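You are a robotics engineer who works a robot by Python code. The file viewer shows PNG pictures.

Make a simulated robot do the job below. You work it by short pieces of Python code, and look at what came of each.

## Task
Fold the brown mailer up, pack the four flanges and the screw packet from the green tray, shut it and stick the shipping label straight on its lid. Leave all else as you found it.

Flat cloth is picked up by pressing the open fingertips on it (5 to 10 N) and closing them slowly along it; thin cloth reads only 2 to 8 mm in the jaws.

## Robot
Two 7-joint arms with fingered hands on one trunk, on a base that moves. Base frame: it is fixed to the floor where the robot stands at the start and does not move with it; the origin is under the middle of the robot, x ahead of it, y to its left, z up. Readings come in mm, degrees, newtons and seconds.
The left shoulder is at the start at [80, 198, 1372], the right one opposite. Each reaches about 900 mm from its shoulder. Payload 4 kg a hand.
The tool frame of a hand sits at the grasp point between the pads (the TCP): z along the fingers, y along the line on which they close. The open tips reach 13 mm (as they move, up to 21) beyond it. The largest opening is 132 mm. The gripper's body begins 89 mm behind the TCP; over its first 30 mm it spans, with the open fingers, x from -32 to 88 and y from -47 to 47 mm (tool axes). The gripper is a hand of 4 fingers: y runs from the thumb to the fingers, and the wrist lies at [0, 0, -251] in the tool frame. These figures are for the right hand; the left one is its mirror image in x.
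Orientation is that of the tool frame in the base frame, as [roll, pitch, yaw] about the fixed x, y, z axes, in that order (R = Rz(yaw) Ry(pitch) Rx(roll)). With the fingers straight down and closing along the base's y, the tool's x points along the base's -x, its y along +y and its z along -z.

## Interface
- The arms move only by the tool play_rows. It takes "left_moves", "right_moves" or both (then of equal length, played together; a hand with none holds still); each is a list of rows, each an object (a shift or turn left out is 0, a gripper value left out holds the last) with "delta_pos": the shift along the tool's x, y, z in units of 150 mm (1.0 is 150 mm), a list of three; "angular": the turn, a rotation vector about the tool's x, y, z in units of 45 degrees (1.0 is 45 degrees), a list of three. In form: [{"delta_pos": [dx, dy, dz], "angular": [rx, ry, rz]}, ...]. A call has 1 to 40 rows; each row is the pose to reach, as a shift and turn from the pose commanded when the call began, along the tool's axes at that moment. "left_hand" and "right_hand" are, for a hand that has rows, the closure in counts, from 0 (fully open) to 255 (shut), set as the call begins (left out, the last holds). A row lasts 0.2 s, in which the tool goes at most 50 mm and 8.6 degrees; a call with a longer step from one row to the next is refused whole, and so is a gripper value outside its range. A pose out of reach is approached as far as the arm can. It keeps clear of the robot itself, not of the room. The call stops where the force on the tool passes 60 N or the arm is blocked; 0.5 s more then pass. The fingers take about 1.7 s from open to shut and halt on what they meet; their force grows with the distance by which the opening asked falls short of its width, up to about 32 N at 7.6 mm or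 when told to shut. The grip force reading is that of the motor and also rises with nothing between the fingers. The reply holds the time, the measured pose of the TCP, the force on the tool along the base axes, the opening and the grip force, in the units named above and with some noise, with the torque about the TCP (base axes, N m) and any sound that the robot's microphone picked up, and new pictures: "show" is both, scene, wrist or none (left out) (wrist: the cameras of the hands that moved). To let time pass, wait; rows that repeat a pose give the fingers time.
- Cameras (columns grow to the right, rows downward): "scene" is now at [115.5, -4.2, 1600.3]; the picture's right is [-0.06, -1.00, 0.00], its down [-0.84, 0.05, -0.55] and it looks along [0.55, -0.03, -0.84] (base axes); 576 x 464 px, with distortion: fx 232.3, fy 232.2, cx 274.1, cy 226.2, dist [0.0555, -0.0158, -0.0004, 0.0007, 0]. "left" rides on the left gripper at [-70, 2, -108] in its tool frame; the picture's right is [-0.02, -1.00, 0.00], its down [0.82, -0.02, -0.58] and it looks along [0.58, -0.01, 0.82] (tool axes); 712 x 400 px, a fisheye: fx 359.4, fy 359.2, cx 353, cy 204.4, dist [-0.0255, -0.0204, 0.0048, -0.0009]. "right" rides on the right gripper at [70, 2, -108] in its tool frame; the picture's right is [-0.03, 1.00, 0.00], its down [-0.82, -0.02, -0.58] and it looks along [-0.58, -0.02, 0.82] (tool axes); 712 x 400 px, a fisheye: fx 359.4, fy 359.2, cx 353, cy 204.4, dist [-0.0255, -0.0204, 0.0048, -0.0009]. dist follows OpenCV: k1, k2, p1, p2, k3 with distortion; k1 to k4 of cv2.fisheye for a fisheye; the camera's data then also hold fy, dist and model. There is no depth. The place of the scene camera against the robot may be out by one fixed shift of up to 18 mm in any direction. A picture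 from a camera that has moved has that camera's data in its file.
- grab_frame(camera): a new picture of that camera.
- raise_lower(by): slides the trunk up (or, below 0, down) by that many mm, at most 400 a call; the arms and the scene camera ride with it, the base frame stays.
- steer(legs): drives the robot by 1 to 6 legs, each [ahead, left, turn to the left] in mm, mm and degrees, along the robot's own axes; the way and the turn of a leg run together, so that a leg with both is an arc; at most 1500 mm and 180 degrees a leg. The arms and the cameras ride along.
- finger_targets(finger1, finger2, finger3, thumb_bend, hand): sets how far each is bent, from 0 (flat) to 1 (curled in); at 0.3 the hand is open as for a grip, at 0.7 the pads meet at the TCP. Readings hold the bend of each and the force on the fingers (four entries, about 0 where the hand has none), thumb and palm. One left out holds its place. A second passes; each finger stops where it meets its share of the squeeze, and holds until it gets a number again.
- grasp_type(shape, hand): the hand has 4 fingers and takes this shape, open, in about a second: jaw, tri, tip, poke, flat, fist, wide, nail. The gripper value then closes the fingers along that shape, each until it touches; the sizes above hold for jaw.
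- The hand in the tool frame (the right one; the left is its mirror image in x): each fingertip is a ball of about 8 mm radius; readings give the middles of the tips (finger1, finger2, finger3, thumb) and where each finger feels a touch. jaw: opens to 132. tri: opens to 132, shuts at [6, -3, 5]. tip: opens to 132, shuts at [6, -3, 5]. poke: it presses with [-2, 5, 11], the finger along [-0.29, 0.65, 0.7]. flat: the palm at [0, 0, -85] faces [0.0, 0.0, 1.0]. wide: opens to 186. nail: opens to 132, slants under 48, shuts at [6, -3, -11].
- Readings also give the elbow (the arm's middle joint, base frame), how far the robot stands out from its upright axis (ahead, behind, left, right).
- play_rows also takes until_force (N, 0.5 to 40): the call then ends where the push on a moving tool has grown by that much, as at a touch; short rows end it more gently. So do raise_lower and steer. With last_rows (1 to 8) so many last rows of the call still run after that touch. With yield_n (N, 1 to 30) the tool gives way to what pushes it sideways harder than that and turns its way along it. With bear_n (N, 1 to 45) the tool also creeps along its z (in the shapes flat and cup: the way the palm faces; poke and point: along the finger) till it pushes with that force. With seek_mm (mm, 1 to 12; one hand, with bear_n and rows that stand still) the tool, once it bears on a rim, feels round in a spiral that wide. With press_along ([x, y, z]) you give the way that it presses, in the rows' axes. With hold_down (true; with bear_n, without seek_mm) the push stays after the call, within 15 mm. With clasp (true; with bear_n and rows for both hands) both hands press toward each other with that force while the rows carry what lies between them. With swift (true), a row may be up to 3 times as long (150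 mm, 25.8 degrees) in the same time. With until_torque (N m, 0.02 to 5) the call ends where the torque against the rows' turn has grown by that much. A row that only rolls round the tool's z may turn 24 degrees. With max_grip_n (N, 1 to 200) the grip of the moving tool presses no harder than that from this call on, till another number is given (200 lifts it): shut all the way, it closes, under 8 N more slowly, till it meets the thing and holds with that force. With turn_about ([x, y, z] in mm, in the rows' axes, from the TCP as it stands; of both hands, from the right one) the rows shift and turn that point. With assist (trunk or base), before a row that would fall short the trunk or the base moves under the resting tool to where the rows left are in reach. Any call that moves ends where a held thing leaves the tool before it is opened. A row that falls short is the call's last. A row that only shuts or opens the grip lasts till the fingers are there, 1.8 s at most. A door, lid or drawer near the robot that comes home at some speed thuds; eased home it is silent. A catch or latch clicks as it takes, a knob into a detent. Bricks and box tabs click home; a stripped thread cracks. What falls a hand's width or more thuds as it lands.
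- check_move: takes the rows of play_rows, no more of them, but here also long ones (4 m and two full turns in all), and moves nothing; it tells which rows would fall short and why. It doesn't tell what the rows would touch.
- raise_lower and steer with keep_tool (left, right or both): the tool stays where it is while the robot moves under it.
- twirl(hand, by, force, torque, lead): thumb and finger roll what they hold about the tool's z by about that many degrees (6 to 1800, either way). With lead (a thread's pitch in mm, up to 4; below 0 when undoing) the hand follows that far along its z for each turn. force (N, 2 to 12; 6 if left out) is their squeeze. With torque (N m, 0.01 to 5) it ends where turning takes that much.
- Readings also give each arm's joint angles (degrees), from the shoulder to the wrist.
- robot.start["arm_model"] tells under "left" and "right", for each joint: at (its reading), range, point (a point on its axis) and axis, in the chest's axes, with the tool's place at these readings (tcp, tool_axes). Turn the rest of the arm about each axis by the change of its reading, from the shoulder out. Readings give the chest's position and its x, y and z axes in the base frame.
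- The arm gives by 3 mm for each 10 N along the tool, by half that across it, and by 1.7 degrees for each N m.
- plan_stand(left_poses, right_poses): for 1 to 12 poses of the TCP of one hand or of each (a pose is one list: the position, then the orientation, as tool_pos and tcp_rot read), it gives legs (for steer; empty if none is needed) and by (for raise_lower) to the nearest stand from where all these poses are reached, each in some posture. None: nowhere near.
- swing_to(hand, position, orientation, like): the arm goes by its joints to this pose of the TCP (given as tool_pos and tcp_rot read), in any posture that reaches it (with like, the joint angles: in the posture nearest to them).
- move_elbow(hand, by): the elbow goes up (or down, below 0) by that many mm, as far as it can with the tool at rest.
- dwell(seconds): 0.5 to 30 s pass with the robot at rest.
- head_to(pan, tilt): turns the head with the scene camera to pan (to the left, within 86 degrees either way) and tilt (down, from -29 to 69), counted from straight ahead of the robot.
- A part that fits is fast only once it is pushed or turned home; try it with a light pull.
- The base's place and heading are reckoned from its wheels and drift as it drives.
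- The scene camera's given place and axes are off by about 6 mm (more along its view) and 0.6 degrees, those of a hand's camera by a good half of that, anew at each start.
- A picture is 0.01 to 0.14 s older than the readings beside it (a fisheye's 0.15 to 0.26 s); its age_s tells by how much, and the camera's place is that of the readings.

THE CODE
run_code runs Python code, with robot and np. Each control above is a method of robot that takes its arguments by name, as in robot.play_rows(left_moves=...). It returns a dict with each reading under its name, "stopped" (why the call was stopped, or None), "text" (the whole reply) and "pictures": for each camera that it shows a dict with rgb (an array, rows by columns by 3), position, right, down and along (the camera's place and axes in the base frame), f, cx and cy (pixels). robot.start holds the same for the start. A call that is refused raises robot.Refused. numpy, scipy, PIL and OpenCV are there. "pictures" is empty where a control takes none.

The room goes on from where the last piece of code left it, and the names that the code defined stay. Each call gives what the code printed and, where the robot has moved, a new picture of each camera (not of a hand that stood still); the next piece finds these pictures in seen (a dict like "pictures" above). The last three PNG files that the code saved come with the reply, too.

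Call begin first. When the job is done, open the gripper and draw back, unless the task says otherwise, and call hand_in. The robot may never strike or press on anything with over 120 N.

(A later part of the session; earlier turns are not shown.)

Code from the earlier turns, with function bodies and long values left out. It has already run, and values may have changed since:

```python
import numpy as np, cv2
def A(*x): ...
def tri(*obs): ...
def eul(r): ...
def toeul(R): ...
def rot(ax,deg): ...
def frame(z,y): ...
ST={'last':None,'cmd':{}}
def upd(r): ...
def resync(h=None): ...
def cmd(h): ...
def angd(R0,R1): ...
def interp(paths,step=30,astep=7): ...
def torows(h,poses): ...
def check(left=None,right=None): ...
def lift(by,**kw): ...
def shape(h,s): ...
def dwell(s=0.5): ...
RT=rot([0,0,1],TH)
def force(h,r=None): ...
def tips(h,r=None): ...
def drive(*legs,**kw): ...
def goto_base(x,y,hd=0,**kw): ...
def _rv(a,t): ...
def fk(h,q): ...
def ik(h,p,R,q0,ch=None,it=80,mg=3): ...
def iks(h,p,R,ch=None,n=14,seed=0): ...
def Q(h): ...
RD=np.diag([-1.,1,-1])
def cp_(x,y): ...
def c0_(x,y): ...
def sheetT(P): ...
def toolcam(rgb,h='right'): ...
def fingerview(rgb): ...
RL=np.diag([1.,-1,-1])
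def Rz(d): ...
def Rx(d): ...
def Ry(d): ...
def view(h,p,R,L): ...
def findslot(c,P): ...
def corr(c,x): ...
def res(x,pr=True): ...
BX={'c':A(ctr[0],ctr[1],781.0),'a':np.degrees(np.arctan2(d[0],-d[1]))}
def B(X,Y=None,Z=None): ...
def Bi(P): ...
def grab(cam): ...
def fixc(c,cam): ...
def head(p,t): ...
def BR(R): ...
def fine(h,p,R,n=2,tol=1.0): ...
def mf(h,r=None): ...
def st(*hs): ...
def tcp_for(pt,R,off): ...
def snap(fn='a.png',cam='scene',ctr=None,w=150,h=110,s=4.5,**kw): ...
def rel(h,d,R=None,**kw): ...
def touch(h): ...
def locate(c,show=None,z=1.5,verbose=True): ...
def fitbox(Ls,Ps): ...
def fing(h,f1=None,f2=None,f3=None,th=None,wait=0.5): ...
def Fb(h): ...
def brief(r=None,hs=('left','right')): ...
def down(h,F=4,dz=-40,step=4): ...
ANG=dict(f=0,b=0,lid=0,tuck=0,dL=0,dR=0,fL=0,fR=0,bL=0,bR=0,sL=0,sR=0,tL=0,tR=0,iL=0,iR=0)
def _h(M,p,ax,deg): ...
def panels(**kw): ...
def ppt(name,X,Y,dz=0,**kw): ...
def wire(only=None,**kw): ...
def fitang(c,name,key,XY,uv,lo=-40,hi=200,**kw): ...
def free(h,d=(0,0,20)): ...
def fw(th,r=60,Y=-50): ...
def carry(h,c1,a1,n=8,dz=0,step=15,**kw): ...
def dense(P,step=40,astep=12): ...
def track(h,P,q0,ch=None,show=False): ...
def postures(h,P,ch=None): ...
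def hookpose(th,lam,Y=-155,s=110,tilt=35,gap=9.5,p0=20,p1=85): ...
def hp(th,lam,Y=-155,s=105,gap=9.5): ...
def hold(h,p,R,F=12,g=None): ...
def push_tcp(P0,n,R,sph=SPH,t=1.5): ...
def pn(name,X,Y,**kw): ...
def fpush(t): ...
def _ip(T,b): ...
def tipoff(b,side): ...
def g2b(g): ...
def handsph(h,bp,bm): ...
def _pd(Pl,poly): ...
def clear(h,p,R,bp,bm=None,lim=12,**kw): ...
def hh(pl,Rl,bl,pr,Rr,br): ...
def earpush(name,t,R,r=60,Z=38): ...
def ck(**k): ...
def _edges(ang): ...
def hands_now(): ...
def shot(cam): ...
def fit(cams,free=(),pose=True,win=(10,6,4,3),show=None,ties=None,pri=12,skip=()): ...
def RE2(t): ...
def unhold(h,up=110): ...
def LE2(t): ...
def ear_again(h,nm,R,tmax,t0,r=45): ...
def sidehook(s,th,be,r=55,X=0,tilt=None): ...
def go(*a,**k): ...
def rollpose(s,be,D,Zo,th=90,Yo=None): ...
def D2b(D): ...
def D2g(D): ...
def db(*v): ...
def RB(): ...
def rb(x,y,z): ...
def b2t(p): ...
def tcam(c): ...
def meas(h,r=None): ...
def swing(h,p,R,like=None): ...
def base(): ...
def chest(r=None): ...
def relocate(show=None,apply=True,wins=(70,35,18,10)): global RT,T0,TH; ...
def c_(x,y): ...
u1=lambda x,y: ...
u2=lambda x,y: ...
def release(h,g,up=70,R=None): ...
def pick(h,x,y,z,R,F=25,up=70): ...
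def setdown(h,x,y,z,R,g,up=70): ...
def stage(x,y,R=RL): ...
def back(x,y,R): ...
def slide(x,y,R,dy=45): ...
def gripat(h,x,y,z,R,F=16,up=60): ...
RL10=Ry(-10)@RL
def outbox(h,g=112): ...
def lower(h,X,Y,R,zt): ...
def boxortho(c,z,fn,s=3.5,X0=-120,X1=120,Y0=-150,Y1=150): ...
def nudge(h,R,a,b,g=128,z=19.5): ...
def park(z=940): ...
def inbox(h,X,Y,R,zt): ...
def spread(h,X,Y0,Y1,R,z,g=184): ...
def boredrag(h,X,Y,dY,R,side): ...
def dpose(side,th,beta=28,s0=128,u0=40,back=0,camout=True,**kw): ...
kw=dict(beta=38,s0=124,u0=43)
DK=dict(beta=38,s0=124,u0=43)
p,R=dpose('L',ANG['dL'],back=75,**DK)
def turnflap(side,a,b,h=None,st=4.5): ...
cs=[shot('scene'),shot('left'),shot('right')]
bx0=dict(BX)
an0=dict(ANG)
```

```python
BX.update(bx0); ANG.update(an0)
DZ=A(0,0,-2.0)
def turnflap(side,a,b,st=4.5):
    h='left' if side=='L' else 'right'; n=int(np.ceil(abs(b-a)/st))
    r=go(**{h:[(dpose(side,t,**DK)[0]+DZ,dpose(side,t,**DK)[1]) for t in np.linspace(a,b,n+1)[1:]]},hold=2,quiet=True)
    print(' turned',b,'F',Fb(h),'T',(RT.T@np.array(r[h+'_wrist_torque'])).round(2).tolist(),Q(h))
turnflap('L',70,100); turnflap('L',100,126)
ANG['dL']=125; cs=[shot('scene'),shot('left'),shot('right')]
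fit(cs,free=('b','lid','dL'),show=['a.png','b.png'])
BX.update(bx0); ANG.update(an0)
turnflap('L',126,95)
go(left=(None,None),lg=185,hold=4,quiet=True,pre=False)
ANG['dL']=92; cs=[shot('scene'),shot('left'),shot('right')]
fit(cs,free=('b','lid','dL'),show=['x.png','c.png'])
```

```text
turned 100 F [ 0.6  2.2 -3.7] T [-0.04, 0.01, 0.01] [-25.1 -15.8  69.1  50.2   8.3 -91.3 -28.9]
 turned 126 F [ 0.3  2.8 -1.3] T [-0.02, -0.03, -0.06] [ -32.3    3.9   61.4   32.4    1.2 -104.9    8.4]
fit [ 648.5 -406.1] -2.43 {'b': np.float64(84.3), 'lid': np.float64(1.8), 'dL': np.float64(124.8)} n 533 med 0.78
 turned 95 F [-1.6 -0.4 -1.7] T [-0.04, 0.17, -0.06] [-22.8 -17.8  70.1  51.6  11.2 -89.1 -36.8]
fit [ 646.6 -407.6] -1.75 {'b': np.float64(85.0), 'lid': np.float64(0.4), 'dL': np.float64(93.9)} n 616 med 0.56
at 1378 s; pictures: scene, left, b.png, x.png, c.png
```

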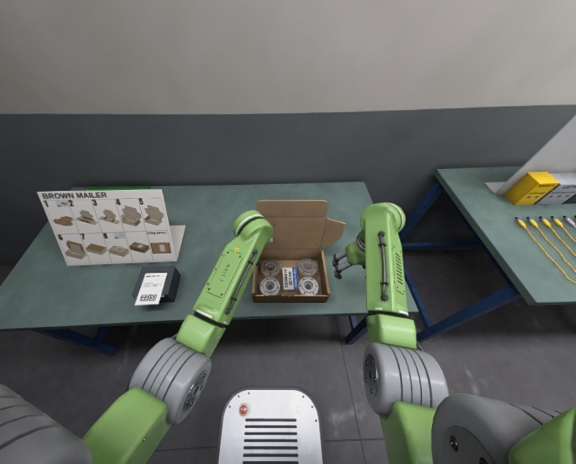

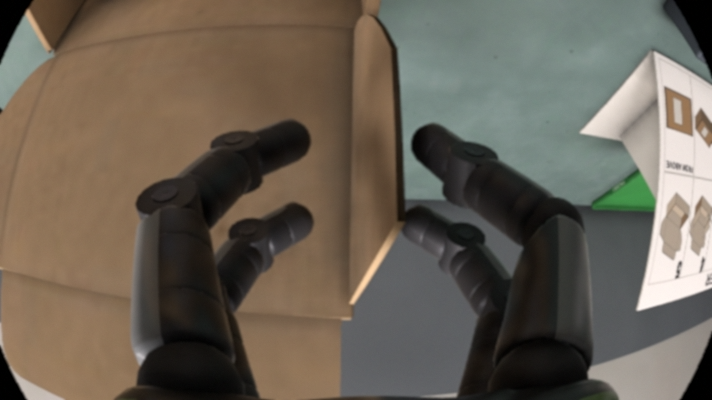

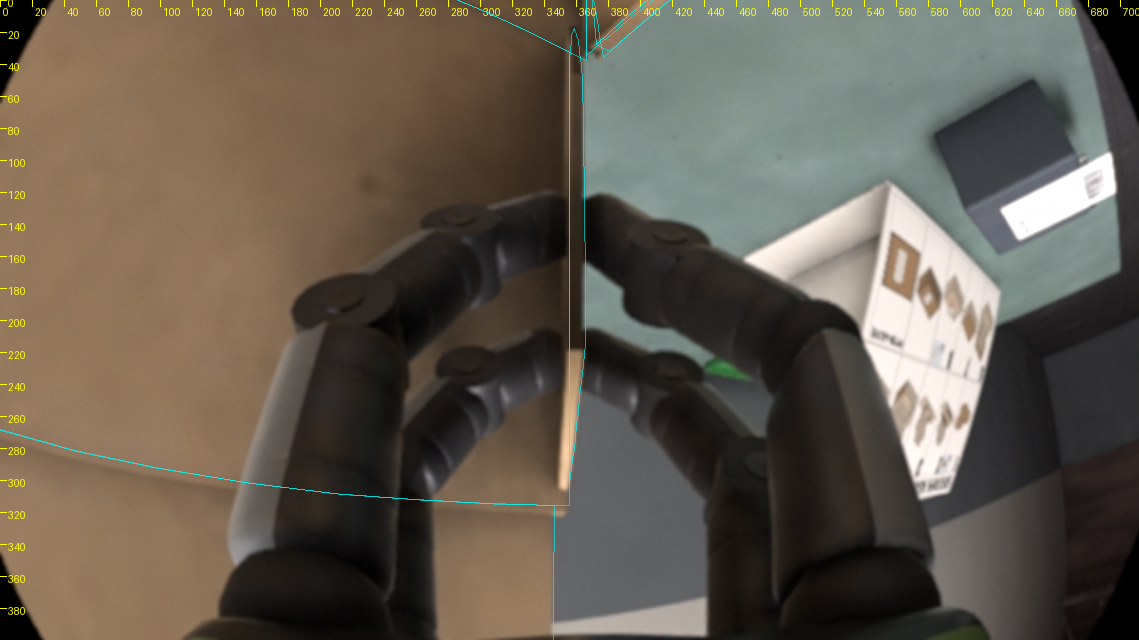

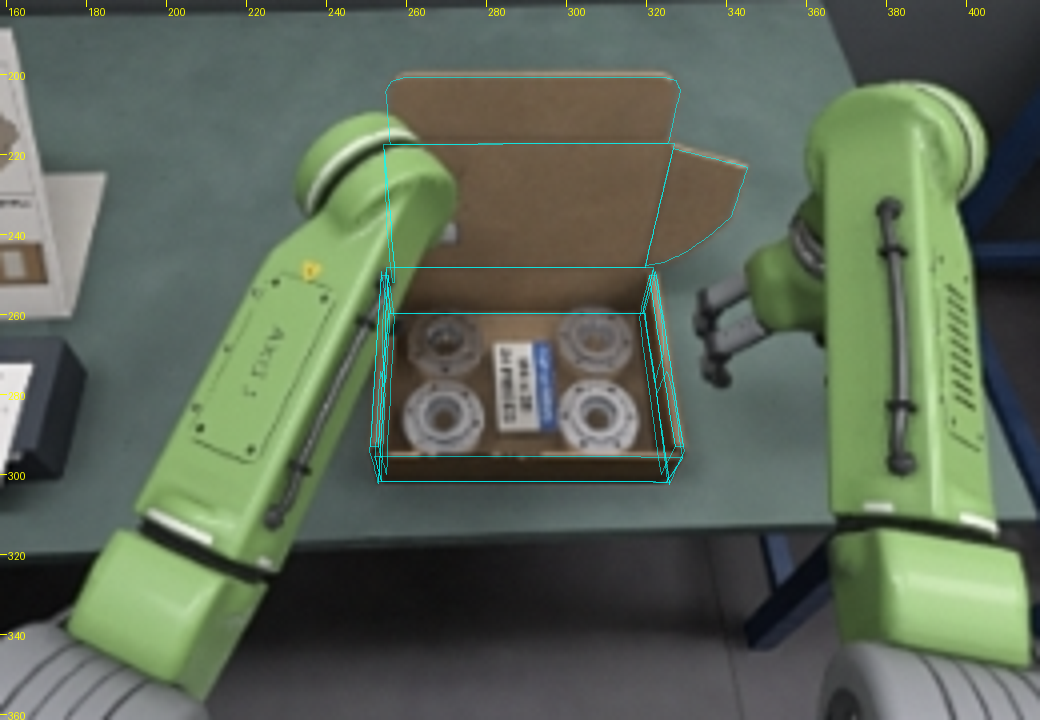

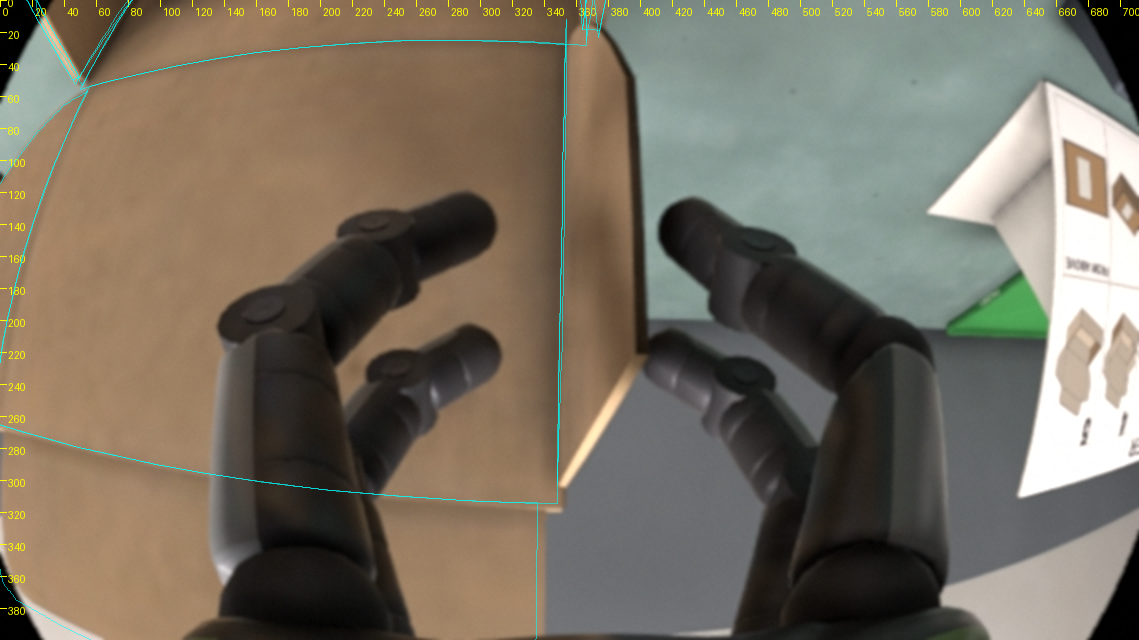

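```python
BX.update(bx0); ANG.update(an0); ANG['dL']=82
fit(cs,free=('b','lid','dL'),win=(6,4,3),show=['a.png','c.png'])
for k in (dict(beta=38,s0=124,u0=47),dict(beta=48,s0=120,u0=49),dict(beta=55,s0=118,u0=51)):
    print(k,clear('left',*dpose('L',138,**k),0.69,lim=20,dL=138))
    print(ck(left=[dpose('L',t,**k) for t in (83,100,120,138)]))
```

```text
fit [ 646.6 -407.6] -1.78 {'b': np.float64(85.3), 'lid': np.float64(-0.7), 'dL': np.float64(80.1)} n 622 med 0.57
{'beta': 38, 's0': 124, 'u0': 47} {'lid': (4, 'f+m'), 'tuck': (5, 'f+m'), 'dL': (0, 'f-tip')}
['every row is in reach']
True
{'beta': 48, 's0': 120, 'u0': 49} {'lid': (8, 'f+d'), 'tuck': (13, 'f+m'), 'dL': (0, 'f-tip')}
['every row is in reach']
True
{'beta': 55, 's0': 118, 'u0': 51} {'lid': (11, 'f+tip'), 'tuck': (19, 'f+m'), 'dL': (0, 'f-tip')}
['every row is in reach']
True
at 1378 s; pictures: scene, a.png, c.png
```

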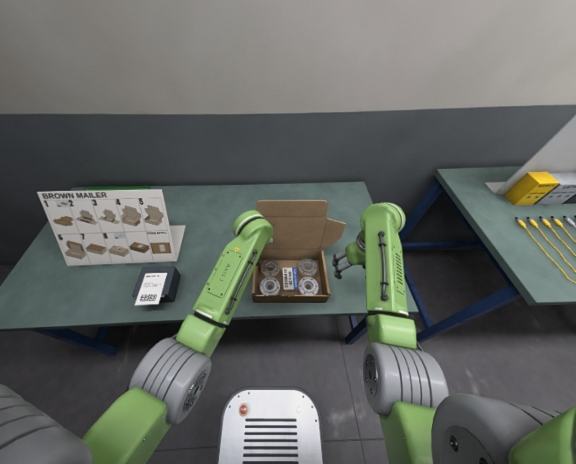

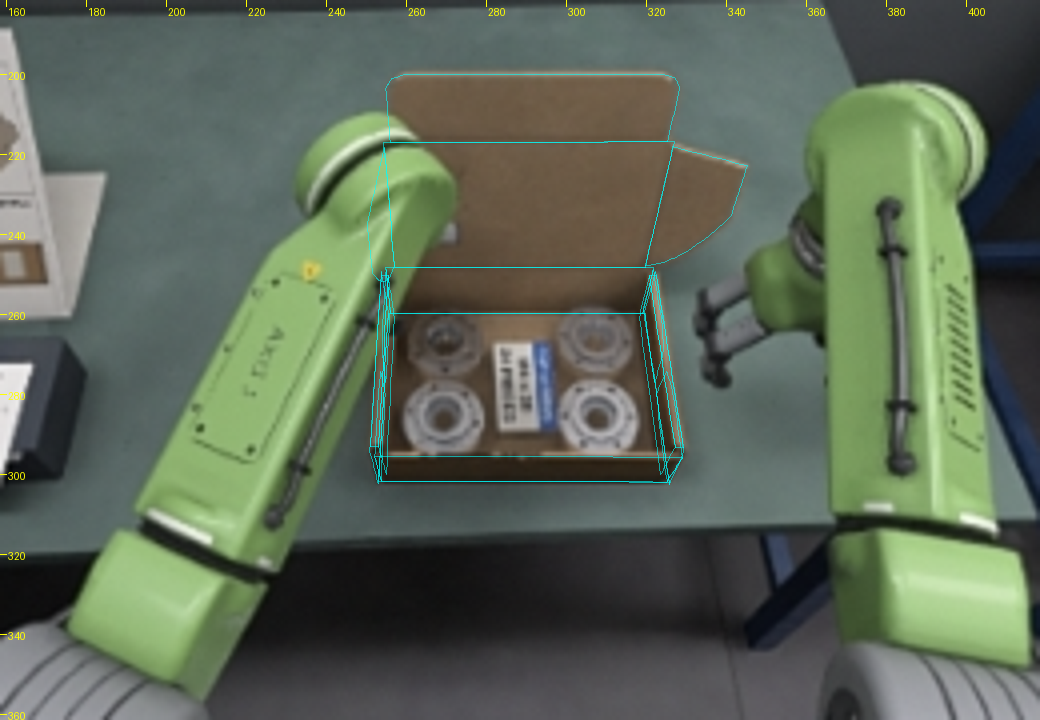

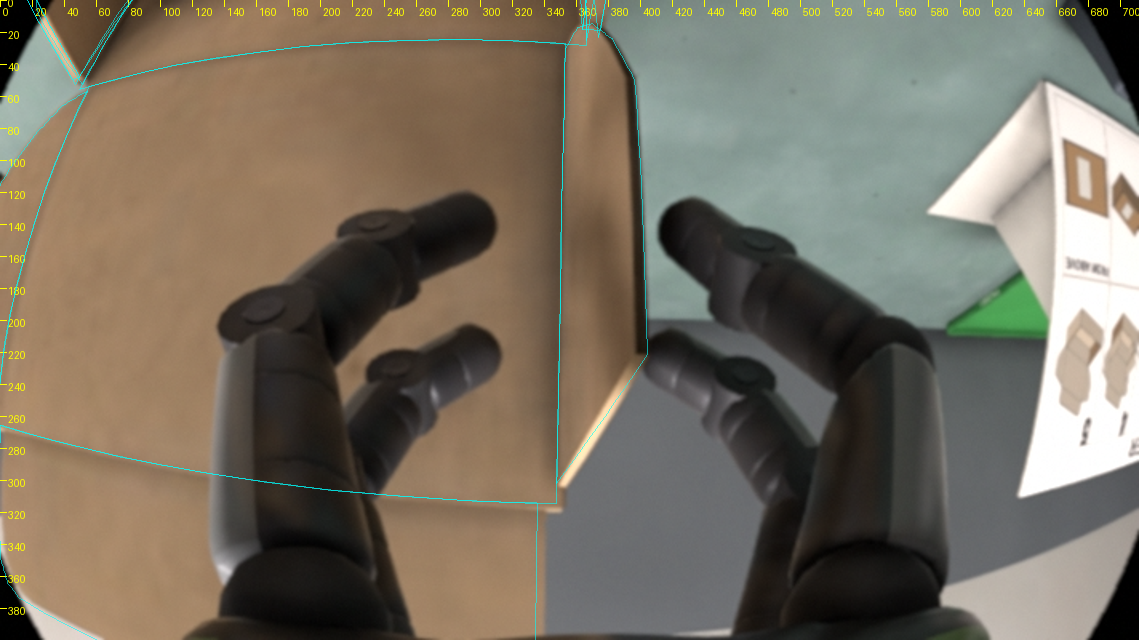

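```python
DK=dict(beta=50,s0=119,u0=49); DZ=A(0,0,0)
p,R=dpose('L',83,**DK); go(left=(p+A(0,0,2),R),step=5,astep=3,quiet=True,hold=2)
go(left=(None,None),lg=255,hold=6,max_grip_n=20,quiet=True); DZ=A(0,0,0.5)
bx0=dict(BX); an0=dict(ANG)
turnflap('L',83,120); turnflap('L',120,139,st=3)
ANG['dL']=138; cs=[shot('scene'),shot('left'),shot('right')]
fit(cs,free=('b','lid','dL'),show=['x.png','b.png'],win=(6,4,3))
BX.update(bx0); ANG.update(an0)
turnflap('L',139,95)
go(left=(None,None),lg=175,hold=4,quiet=True,pre=False)
ANG['dL']=93; cs=[shot('scene'),shot('left'),shot('right')]
fit(cs,free=('b','lid','dL'),show=['x.png','c.png'])
```

```text
turned 120 F [-0.8  0.5  1.4] T [0.03, 0.03, 0.01] [-37.1  -6.1  59.8  43.5 -12.9 -97.    5.8]
 turned 139 F [-1.   0.5  3.1] T [0.02, 0.04, -0.1] [ -39.3   18.3   46.    24.9  -10.8 -110.7   32.1]
fit [ 646.3 -407.4] -1.74 {'b': np.float64(87.7), 'lid': np.float64(-3.6), 'dL': np.float64(138.2)} n 465 med 0.68
 turned 95 F [-1.3  1.6  2.7] T [-0.05, -0.02, 0.06] [-27.5 -26.9  67.1  60.9  -4.1 -75.6 -32.5]
fit [ 646.4 -407.7] -1.75 {'b': np.float64(84.8), 'lid': np.float64(-0.5), 'dL': np.float64(93.4)} n 580 med 0.63
at 1393 s; pictures: scene, left, b.png, x.png, c.png
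```

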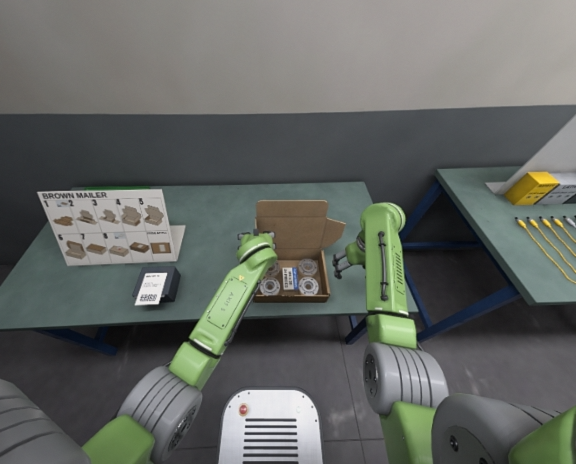

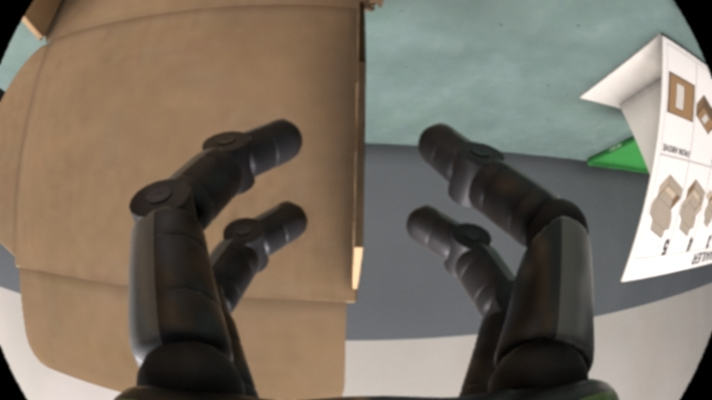

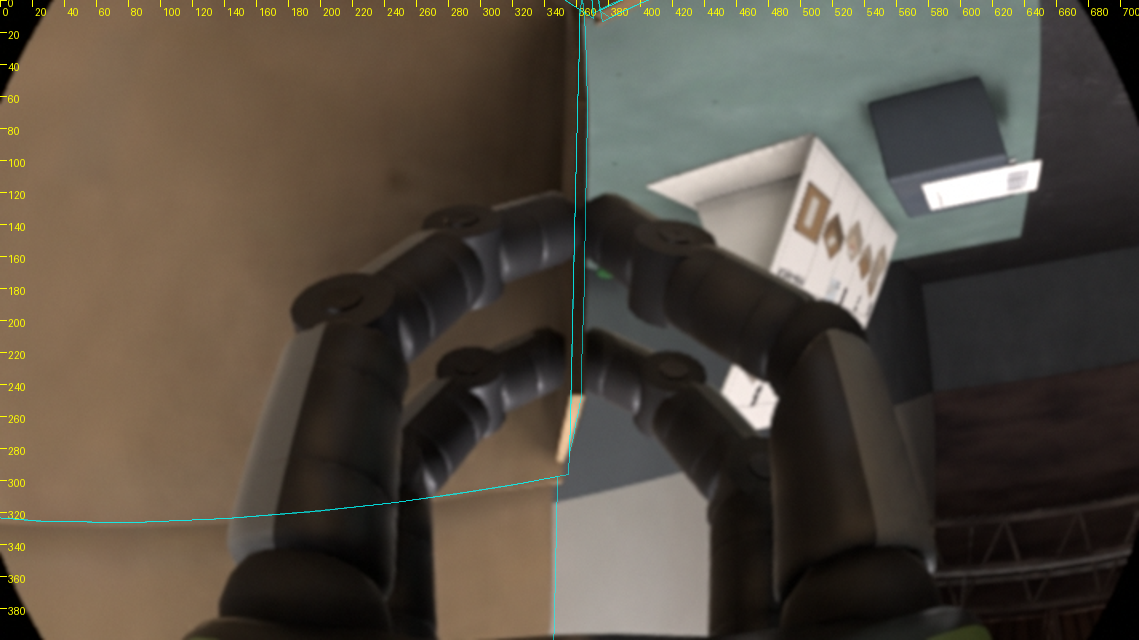

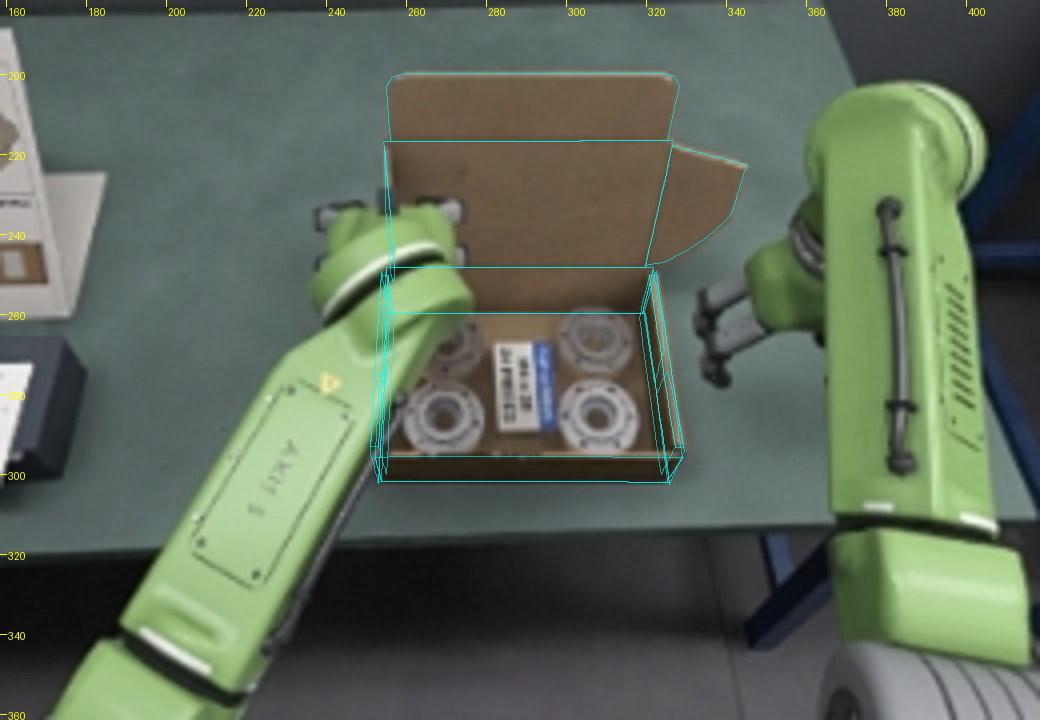

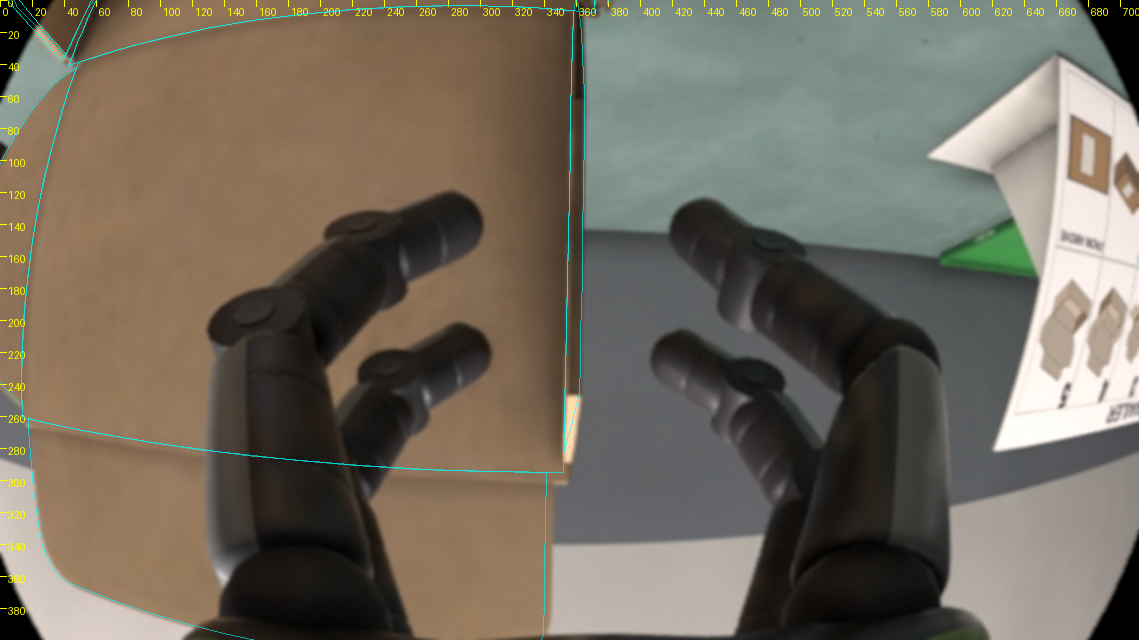

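```python
p,R=cmd('left')
go(left=[(p+Rz(BX['a'])@A(-12,0,64),R),(B(25,230,270),BR(Rz(-15)@Ry(-30)@RL))],step=12,astep=4,quiet=True)
go(left=(B(-10,290,170),BR(Rz(-20)@RL10)),step=15,astep=5,quiet=True)
go(right=(B(-10,-330,170),BR(RD)),step=15,quiet=True)
goto_base(118,BX['c'][1]-45,-2)
cs=[shot('scene'),shot('right'),shot('left')]; fit(cs,free=('b','lid','dL'),show=['a.png'])
DK=dict(beta=50,s0=119,u0=49)
p,R=dpose('R',0,back=70,**DK)
print(ck(right=[(B(10,-250,240),BR(Rz(45)@RD)),(B(50,-250,255),R),(p,R)]+[dpose('R',t,**DK) for t in range(0,141,20)]))
```

```text
base [ 119.8 -448.    -1.9] None
fit [ 647.8 -410.8] -1.68 {'b': np.float64(84.2), 'lid': np.float64(0.9), 'dL': np.float64(96.3)} n 729 med 0.75
['every row is in reach']
True
at 1403 s; pictures: scene, right, left, a.png
```

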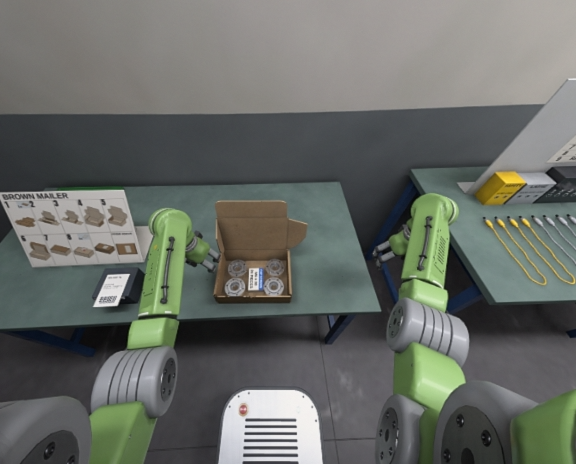

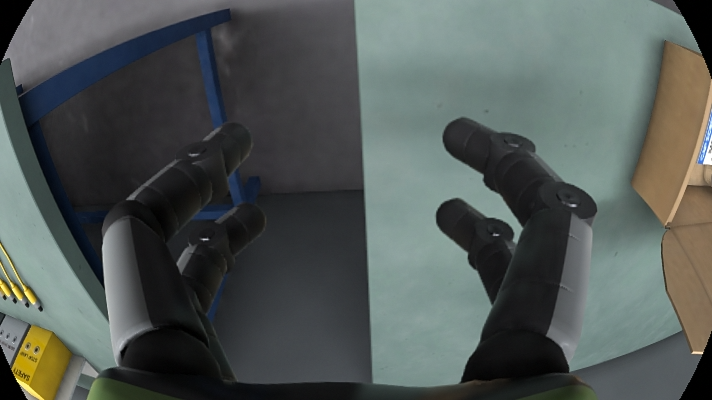

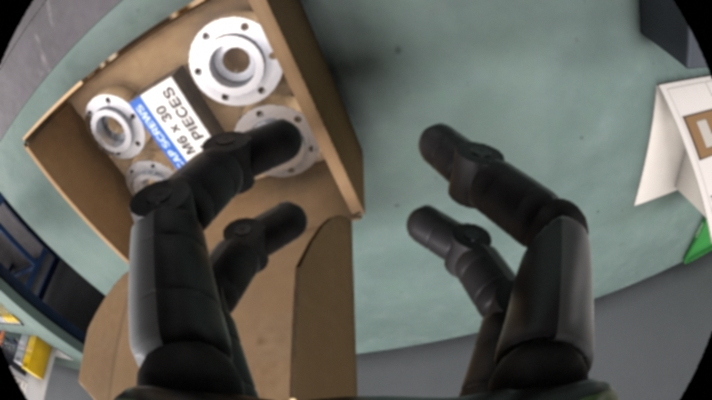

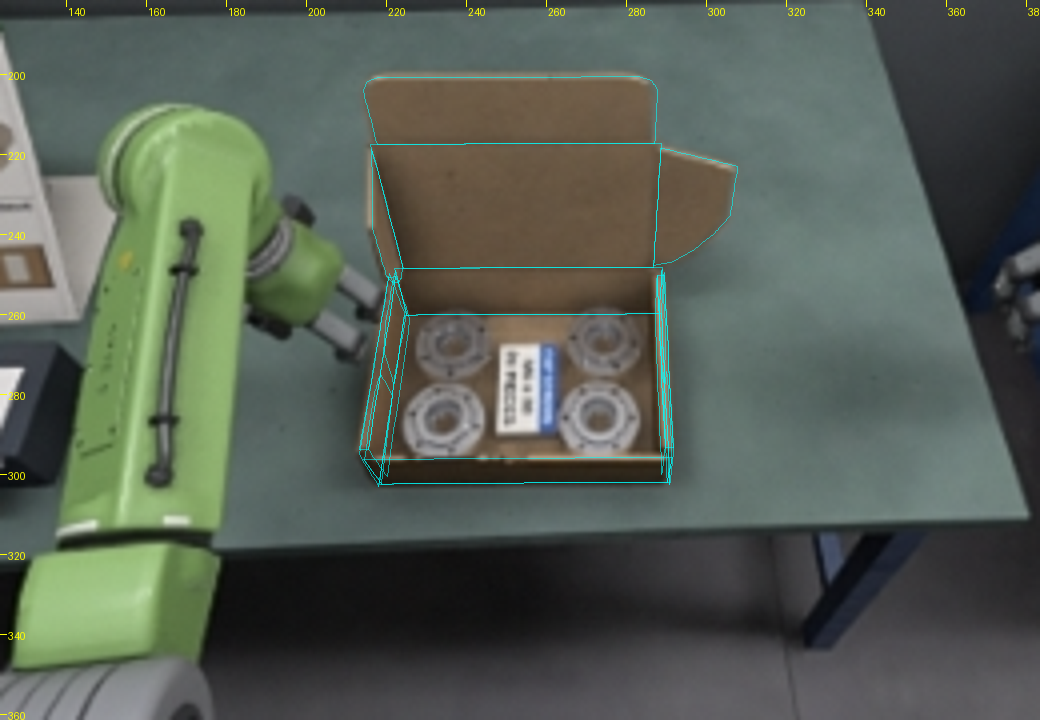

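```python
go(left=(B(-10,280,160),BR(Rz(-20)@RL10)),step=12,astep=5,quiet=True)
go(right=[(B(10,-260,240),BR(Rz(45)@RD)),(B(50,-250,255),R),(p,R)],rg=170,step=20,astep=6,hold=2,quiet=True); print(Q('right'))
cs=[shot('right'),shot('scene'),shot('left')]; fit(cs,free=('b','lid','dL'),show=['b.png','a.png'])
```

```text
[  16.2   46.3   22.    16.3   92.4 -127.2 -146.2]
fit [ 646.6 -408.4] -1.9 {'b': np.float64(86.3), 'lid': np.float64(-2.0), 'dL': np.float64(96.5)} n 801 med 0.72
at 1413 s; pictures: scene, right, left, b.png, a.png
```

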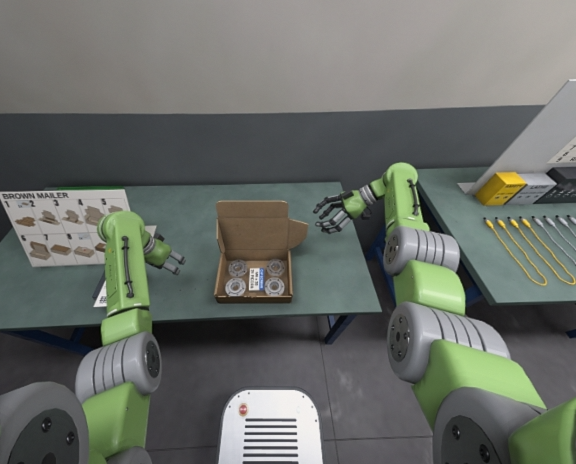

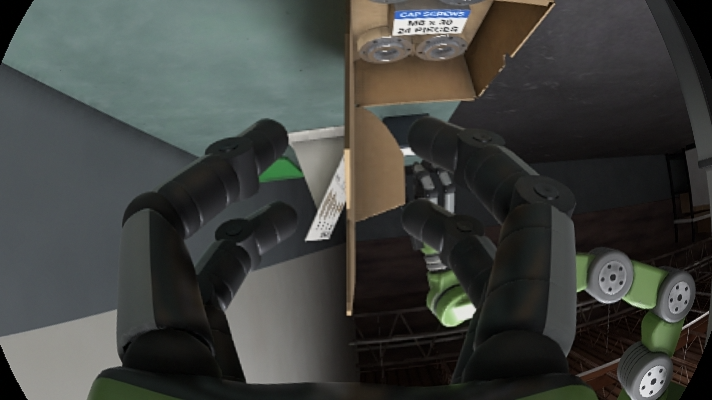

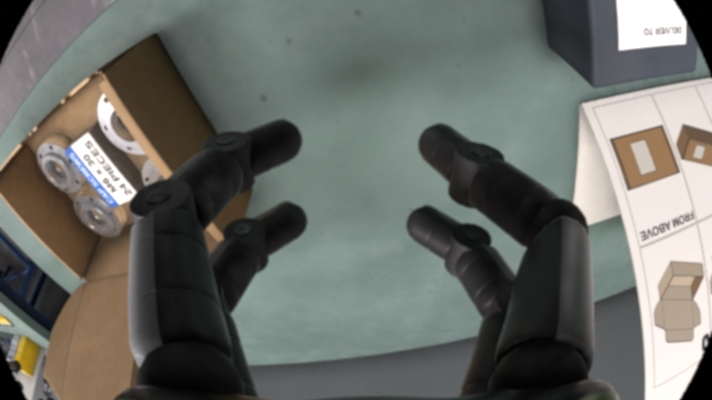

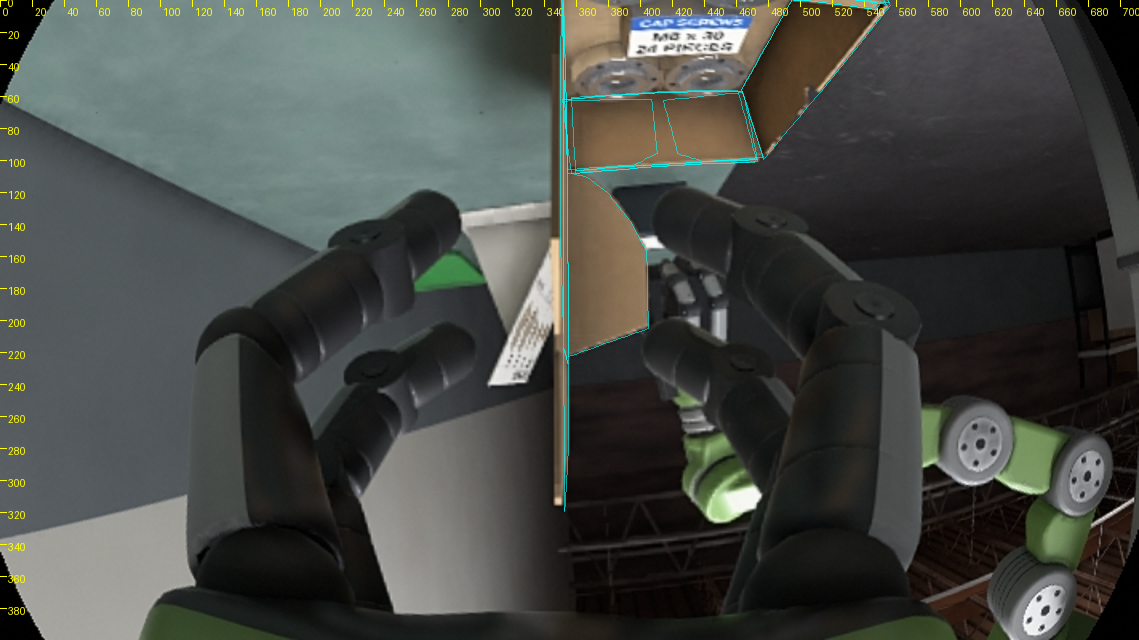

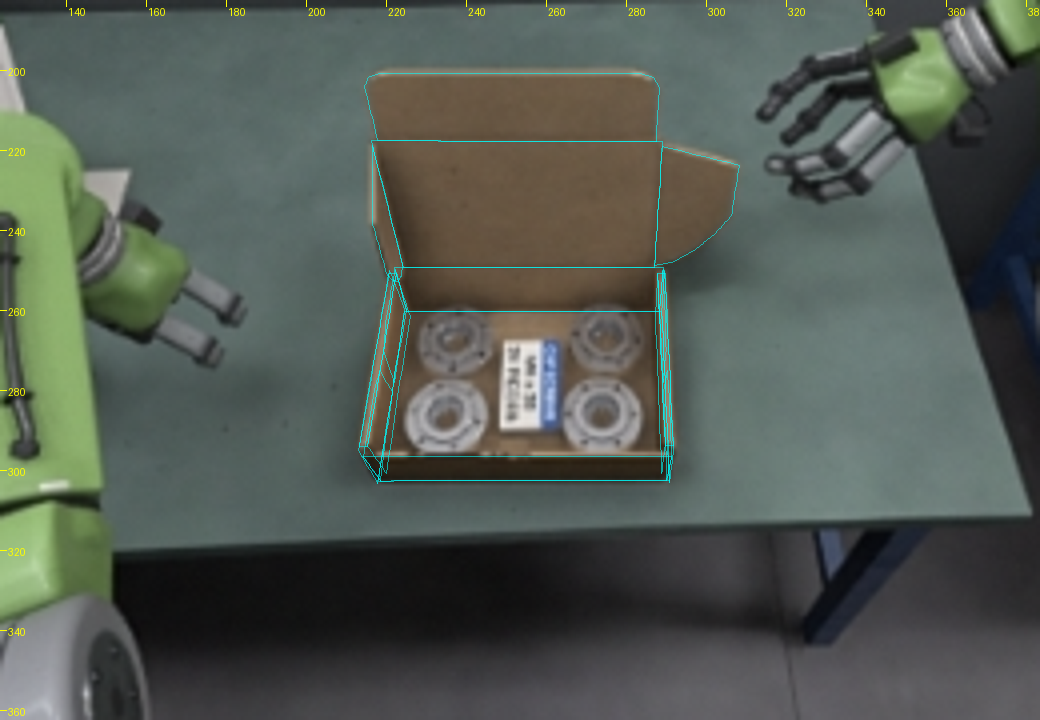

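```python
ANG['lid']-=0.6; ANG['dL']=94; DZ=A(0,0,0)
go(right=dpose('R',0,**DK),step=10,quiet=True); fine('right',*dpose('R',0,**DK))
DZ=A(0,0,1)*(meas('right')[0]-dpose('R',0,**DK)[0])[2]
go(right=(None,None),rg=255,hold=6,max_grip_n=20)
bx0=dict(BX); an0=dict(ANG)
turnflap('R',0,40); turnflap('R',40,80); turnflap('R',80,120); turnflap('R',120,140,st=3)
turnflap('R',140,96)
go(right=(None,None),rg=175,hold=4,quiet=True,pre=False)
ANG['dR']=93; cs=[shot('scene'),shot('right'),shot('left')]
fit(cs,free=('b','lid','dR'),show=['a.png','c.png'])
```

```text
TEXT: stops so far: 7
  R p [ 743.9 -587.   980.1] box [ 103.1 -175.2  199.1] F [0.1 0.5 0.1] w 0.0 ff [17.3, 18.0, 17.4, 0.0, 17.7, 0.0]
 turned 40 F [ 0.8 -2.1 -2.9] T [-0.01, -0.04, 0.07] [   8.1  -11.2   53.3   59.    69.7  -94.4 -117.7]
 turned 80 F [ 0.8 -1.6 -4.1] T [-0.01, 0.04, 0.0] [-15.1 -29.   59.1  74.7  17.1 -71.8 -64.1]
 turned 120 F [ 0.4 -1.6 -4.9] T [-0.05, 0.06, 0.06] [-35.6  -7.   55.2  52.3 -10.1 -99.7   3.3]
 turned 140 F [-0.3 -0.8 -5.6] T [-0.04, 0.11, 0.12] [ -38.    16.6   43.5   31.8   -8.6 -113.3   30.5]
 turned 96 F [ 0.   0.6 -1.4] T [-0.01, 0.04, 0.03] [-25.9 -25.   60.2  68.6  -1.2 -79.  -33.7]
fit [ 642.4 -406.3] -3.6 {'b': np.float64(84.7), 'lid': np.float64(-0.9), 'dR': np.float64(94.5)} n 548 med 0.53
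at 1435 s; pictures: scene, right, a.png, c.png
```

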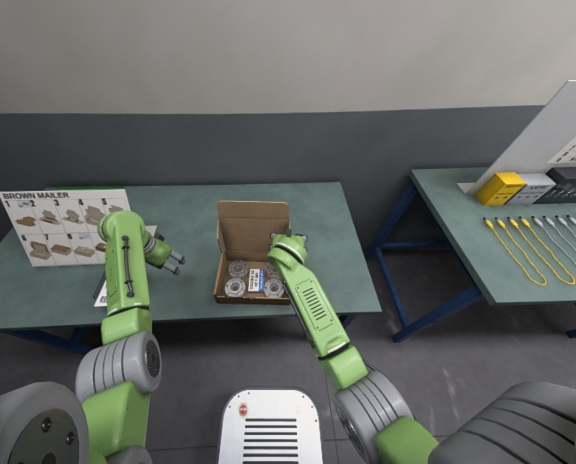

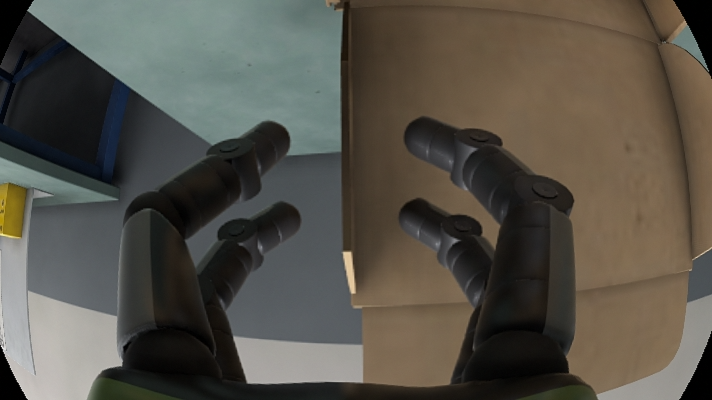

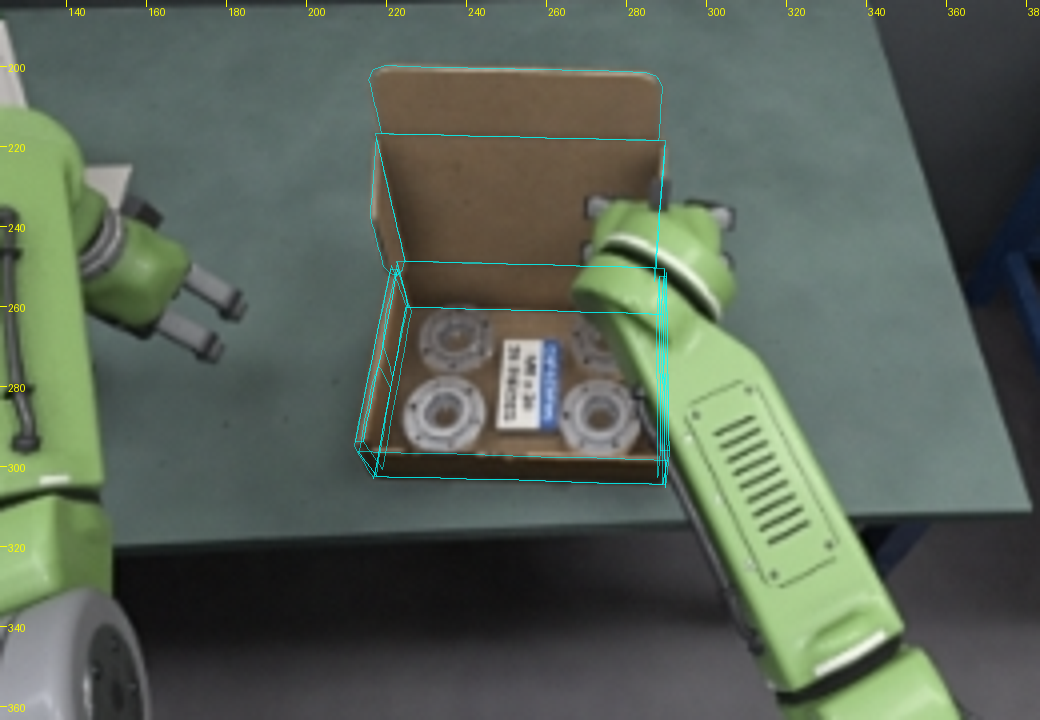

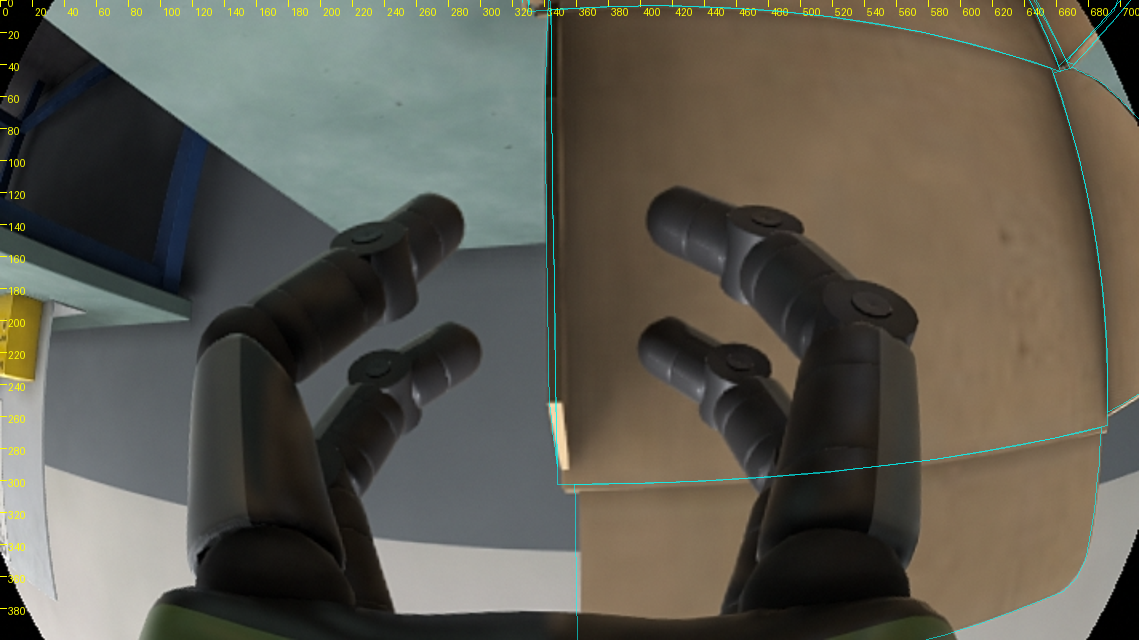

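```python
p,R=cmd('right')
go(right=[(p+Rz(BX['a'])@A(-12,0,64),R),(B(25,-230,270),BR(Rz(15)@Ry(-30)@RD))],step=12,astep=4,quiet=True)
# side view from the right
Rv=BR(Rz(80)@Ry(-25)@RD)
print(ck(right=[(B(10,-290,200),Rv)]))
go(right=(B(10,-290,200),Rv),step=15,astep=5,quiet=True,rg=0,hold=3)
cs=[shot('right'),shot('scene'),shot('left')]
fit(cs,free=('f','b','lid','tuck','dL','dR'),show=['b.png','a.png','c.png'])
```

```text
['every row is in reach']
True
fit [ 644.6 -407.3] -3.57 {'f': np.float64(84.4), 'b': np.float64(84.8), 'lid': np.float64(-0.3), 'tuck': np.float64(-2.4), 'dL': np.float64(95.2), 'dR': np.float64(91.2)} n 943 med 0.76
at 1442 s; pictures: scene, right, b.png, a.png, c.png
```

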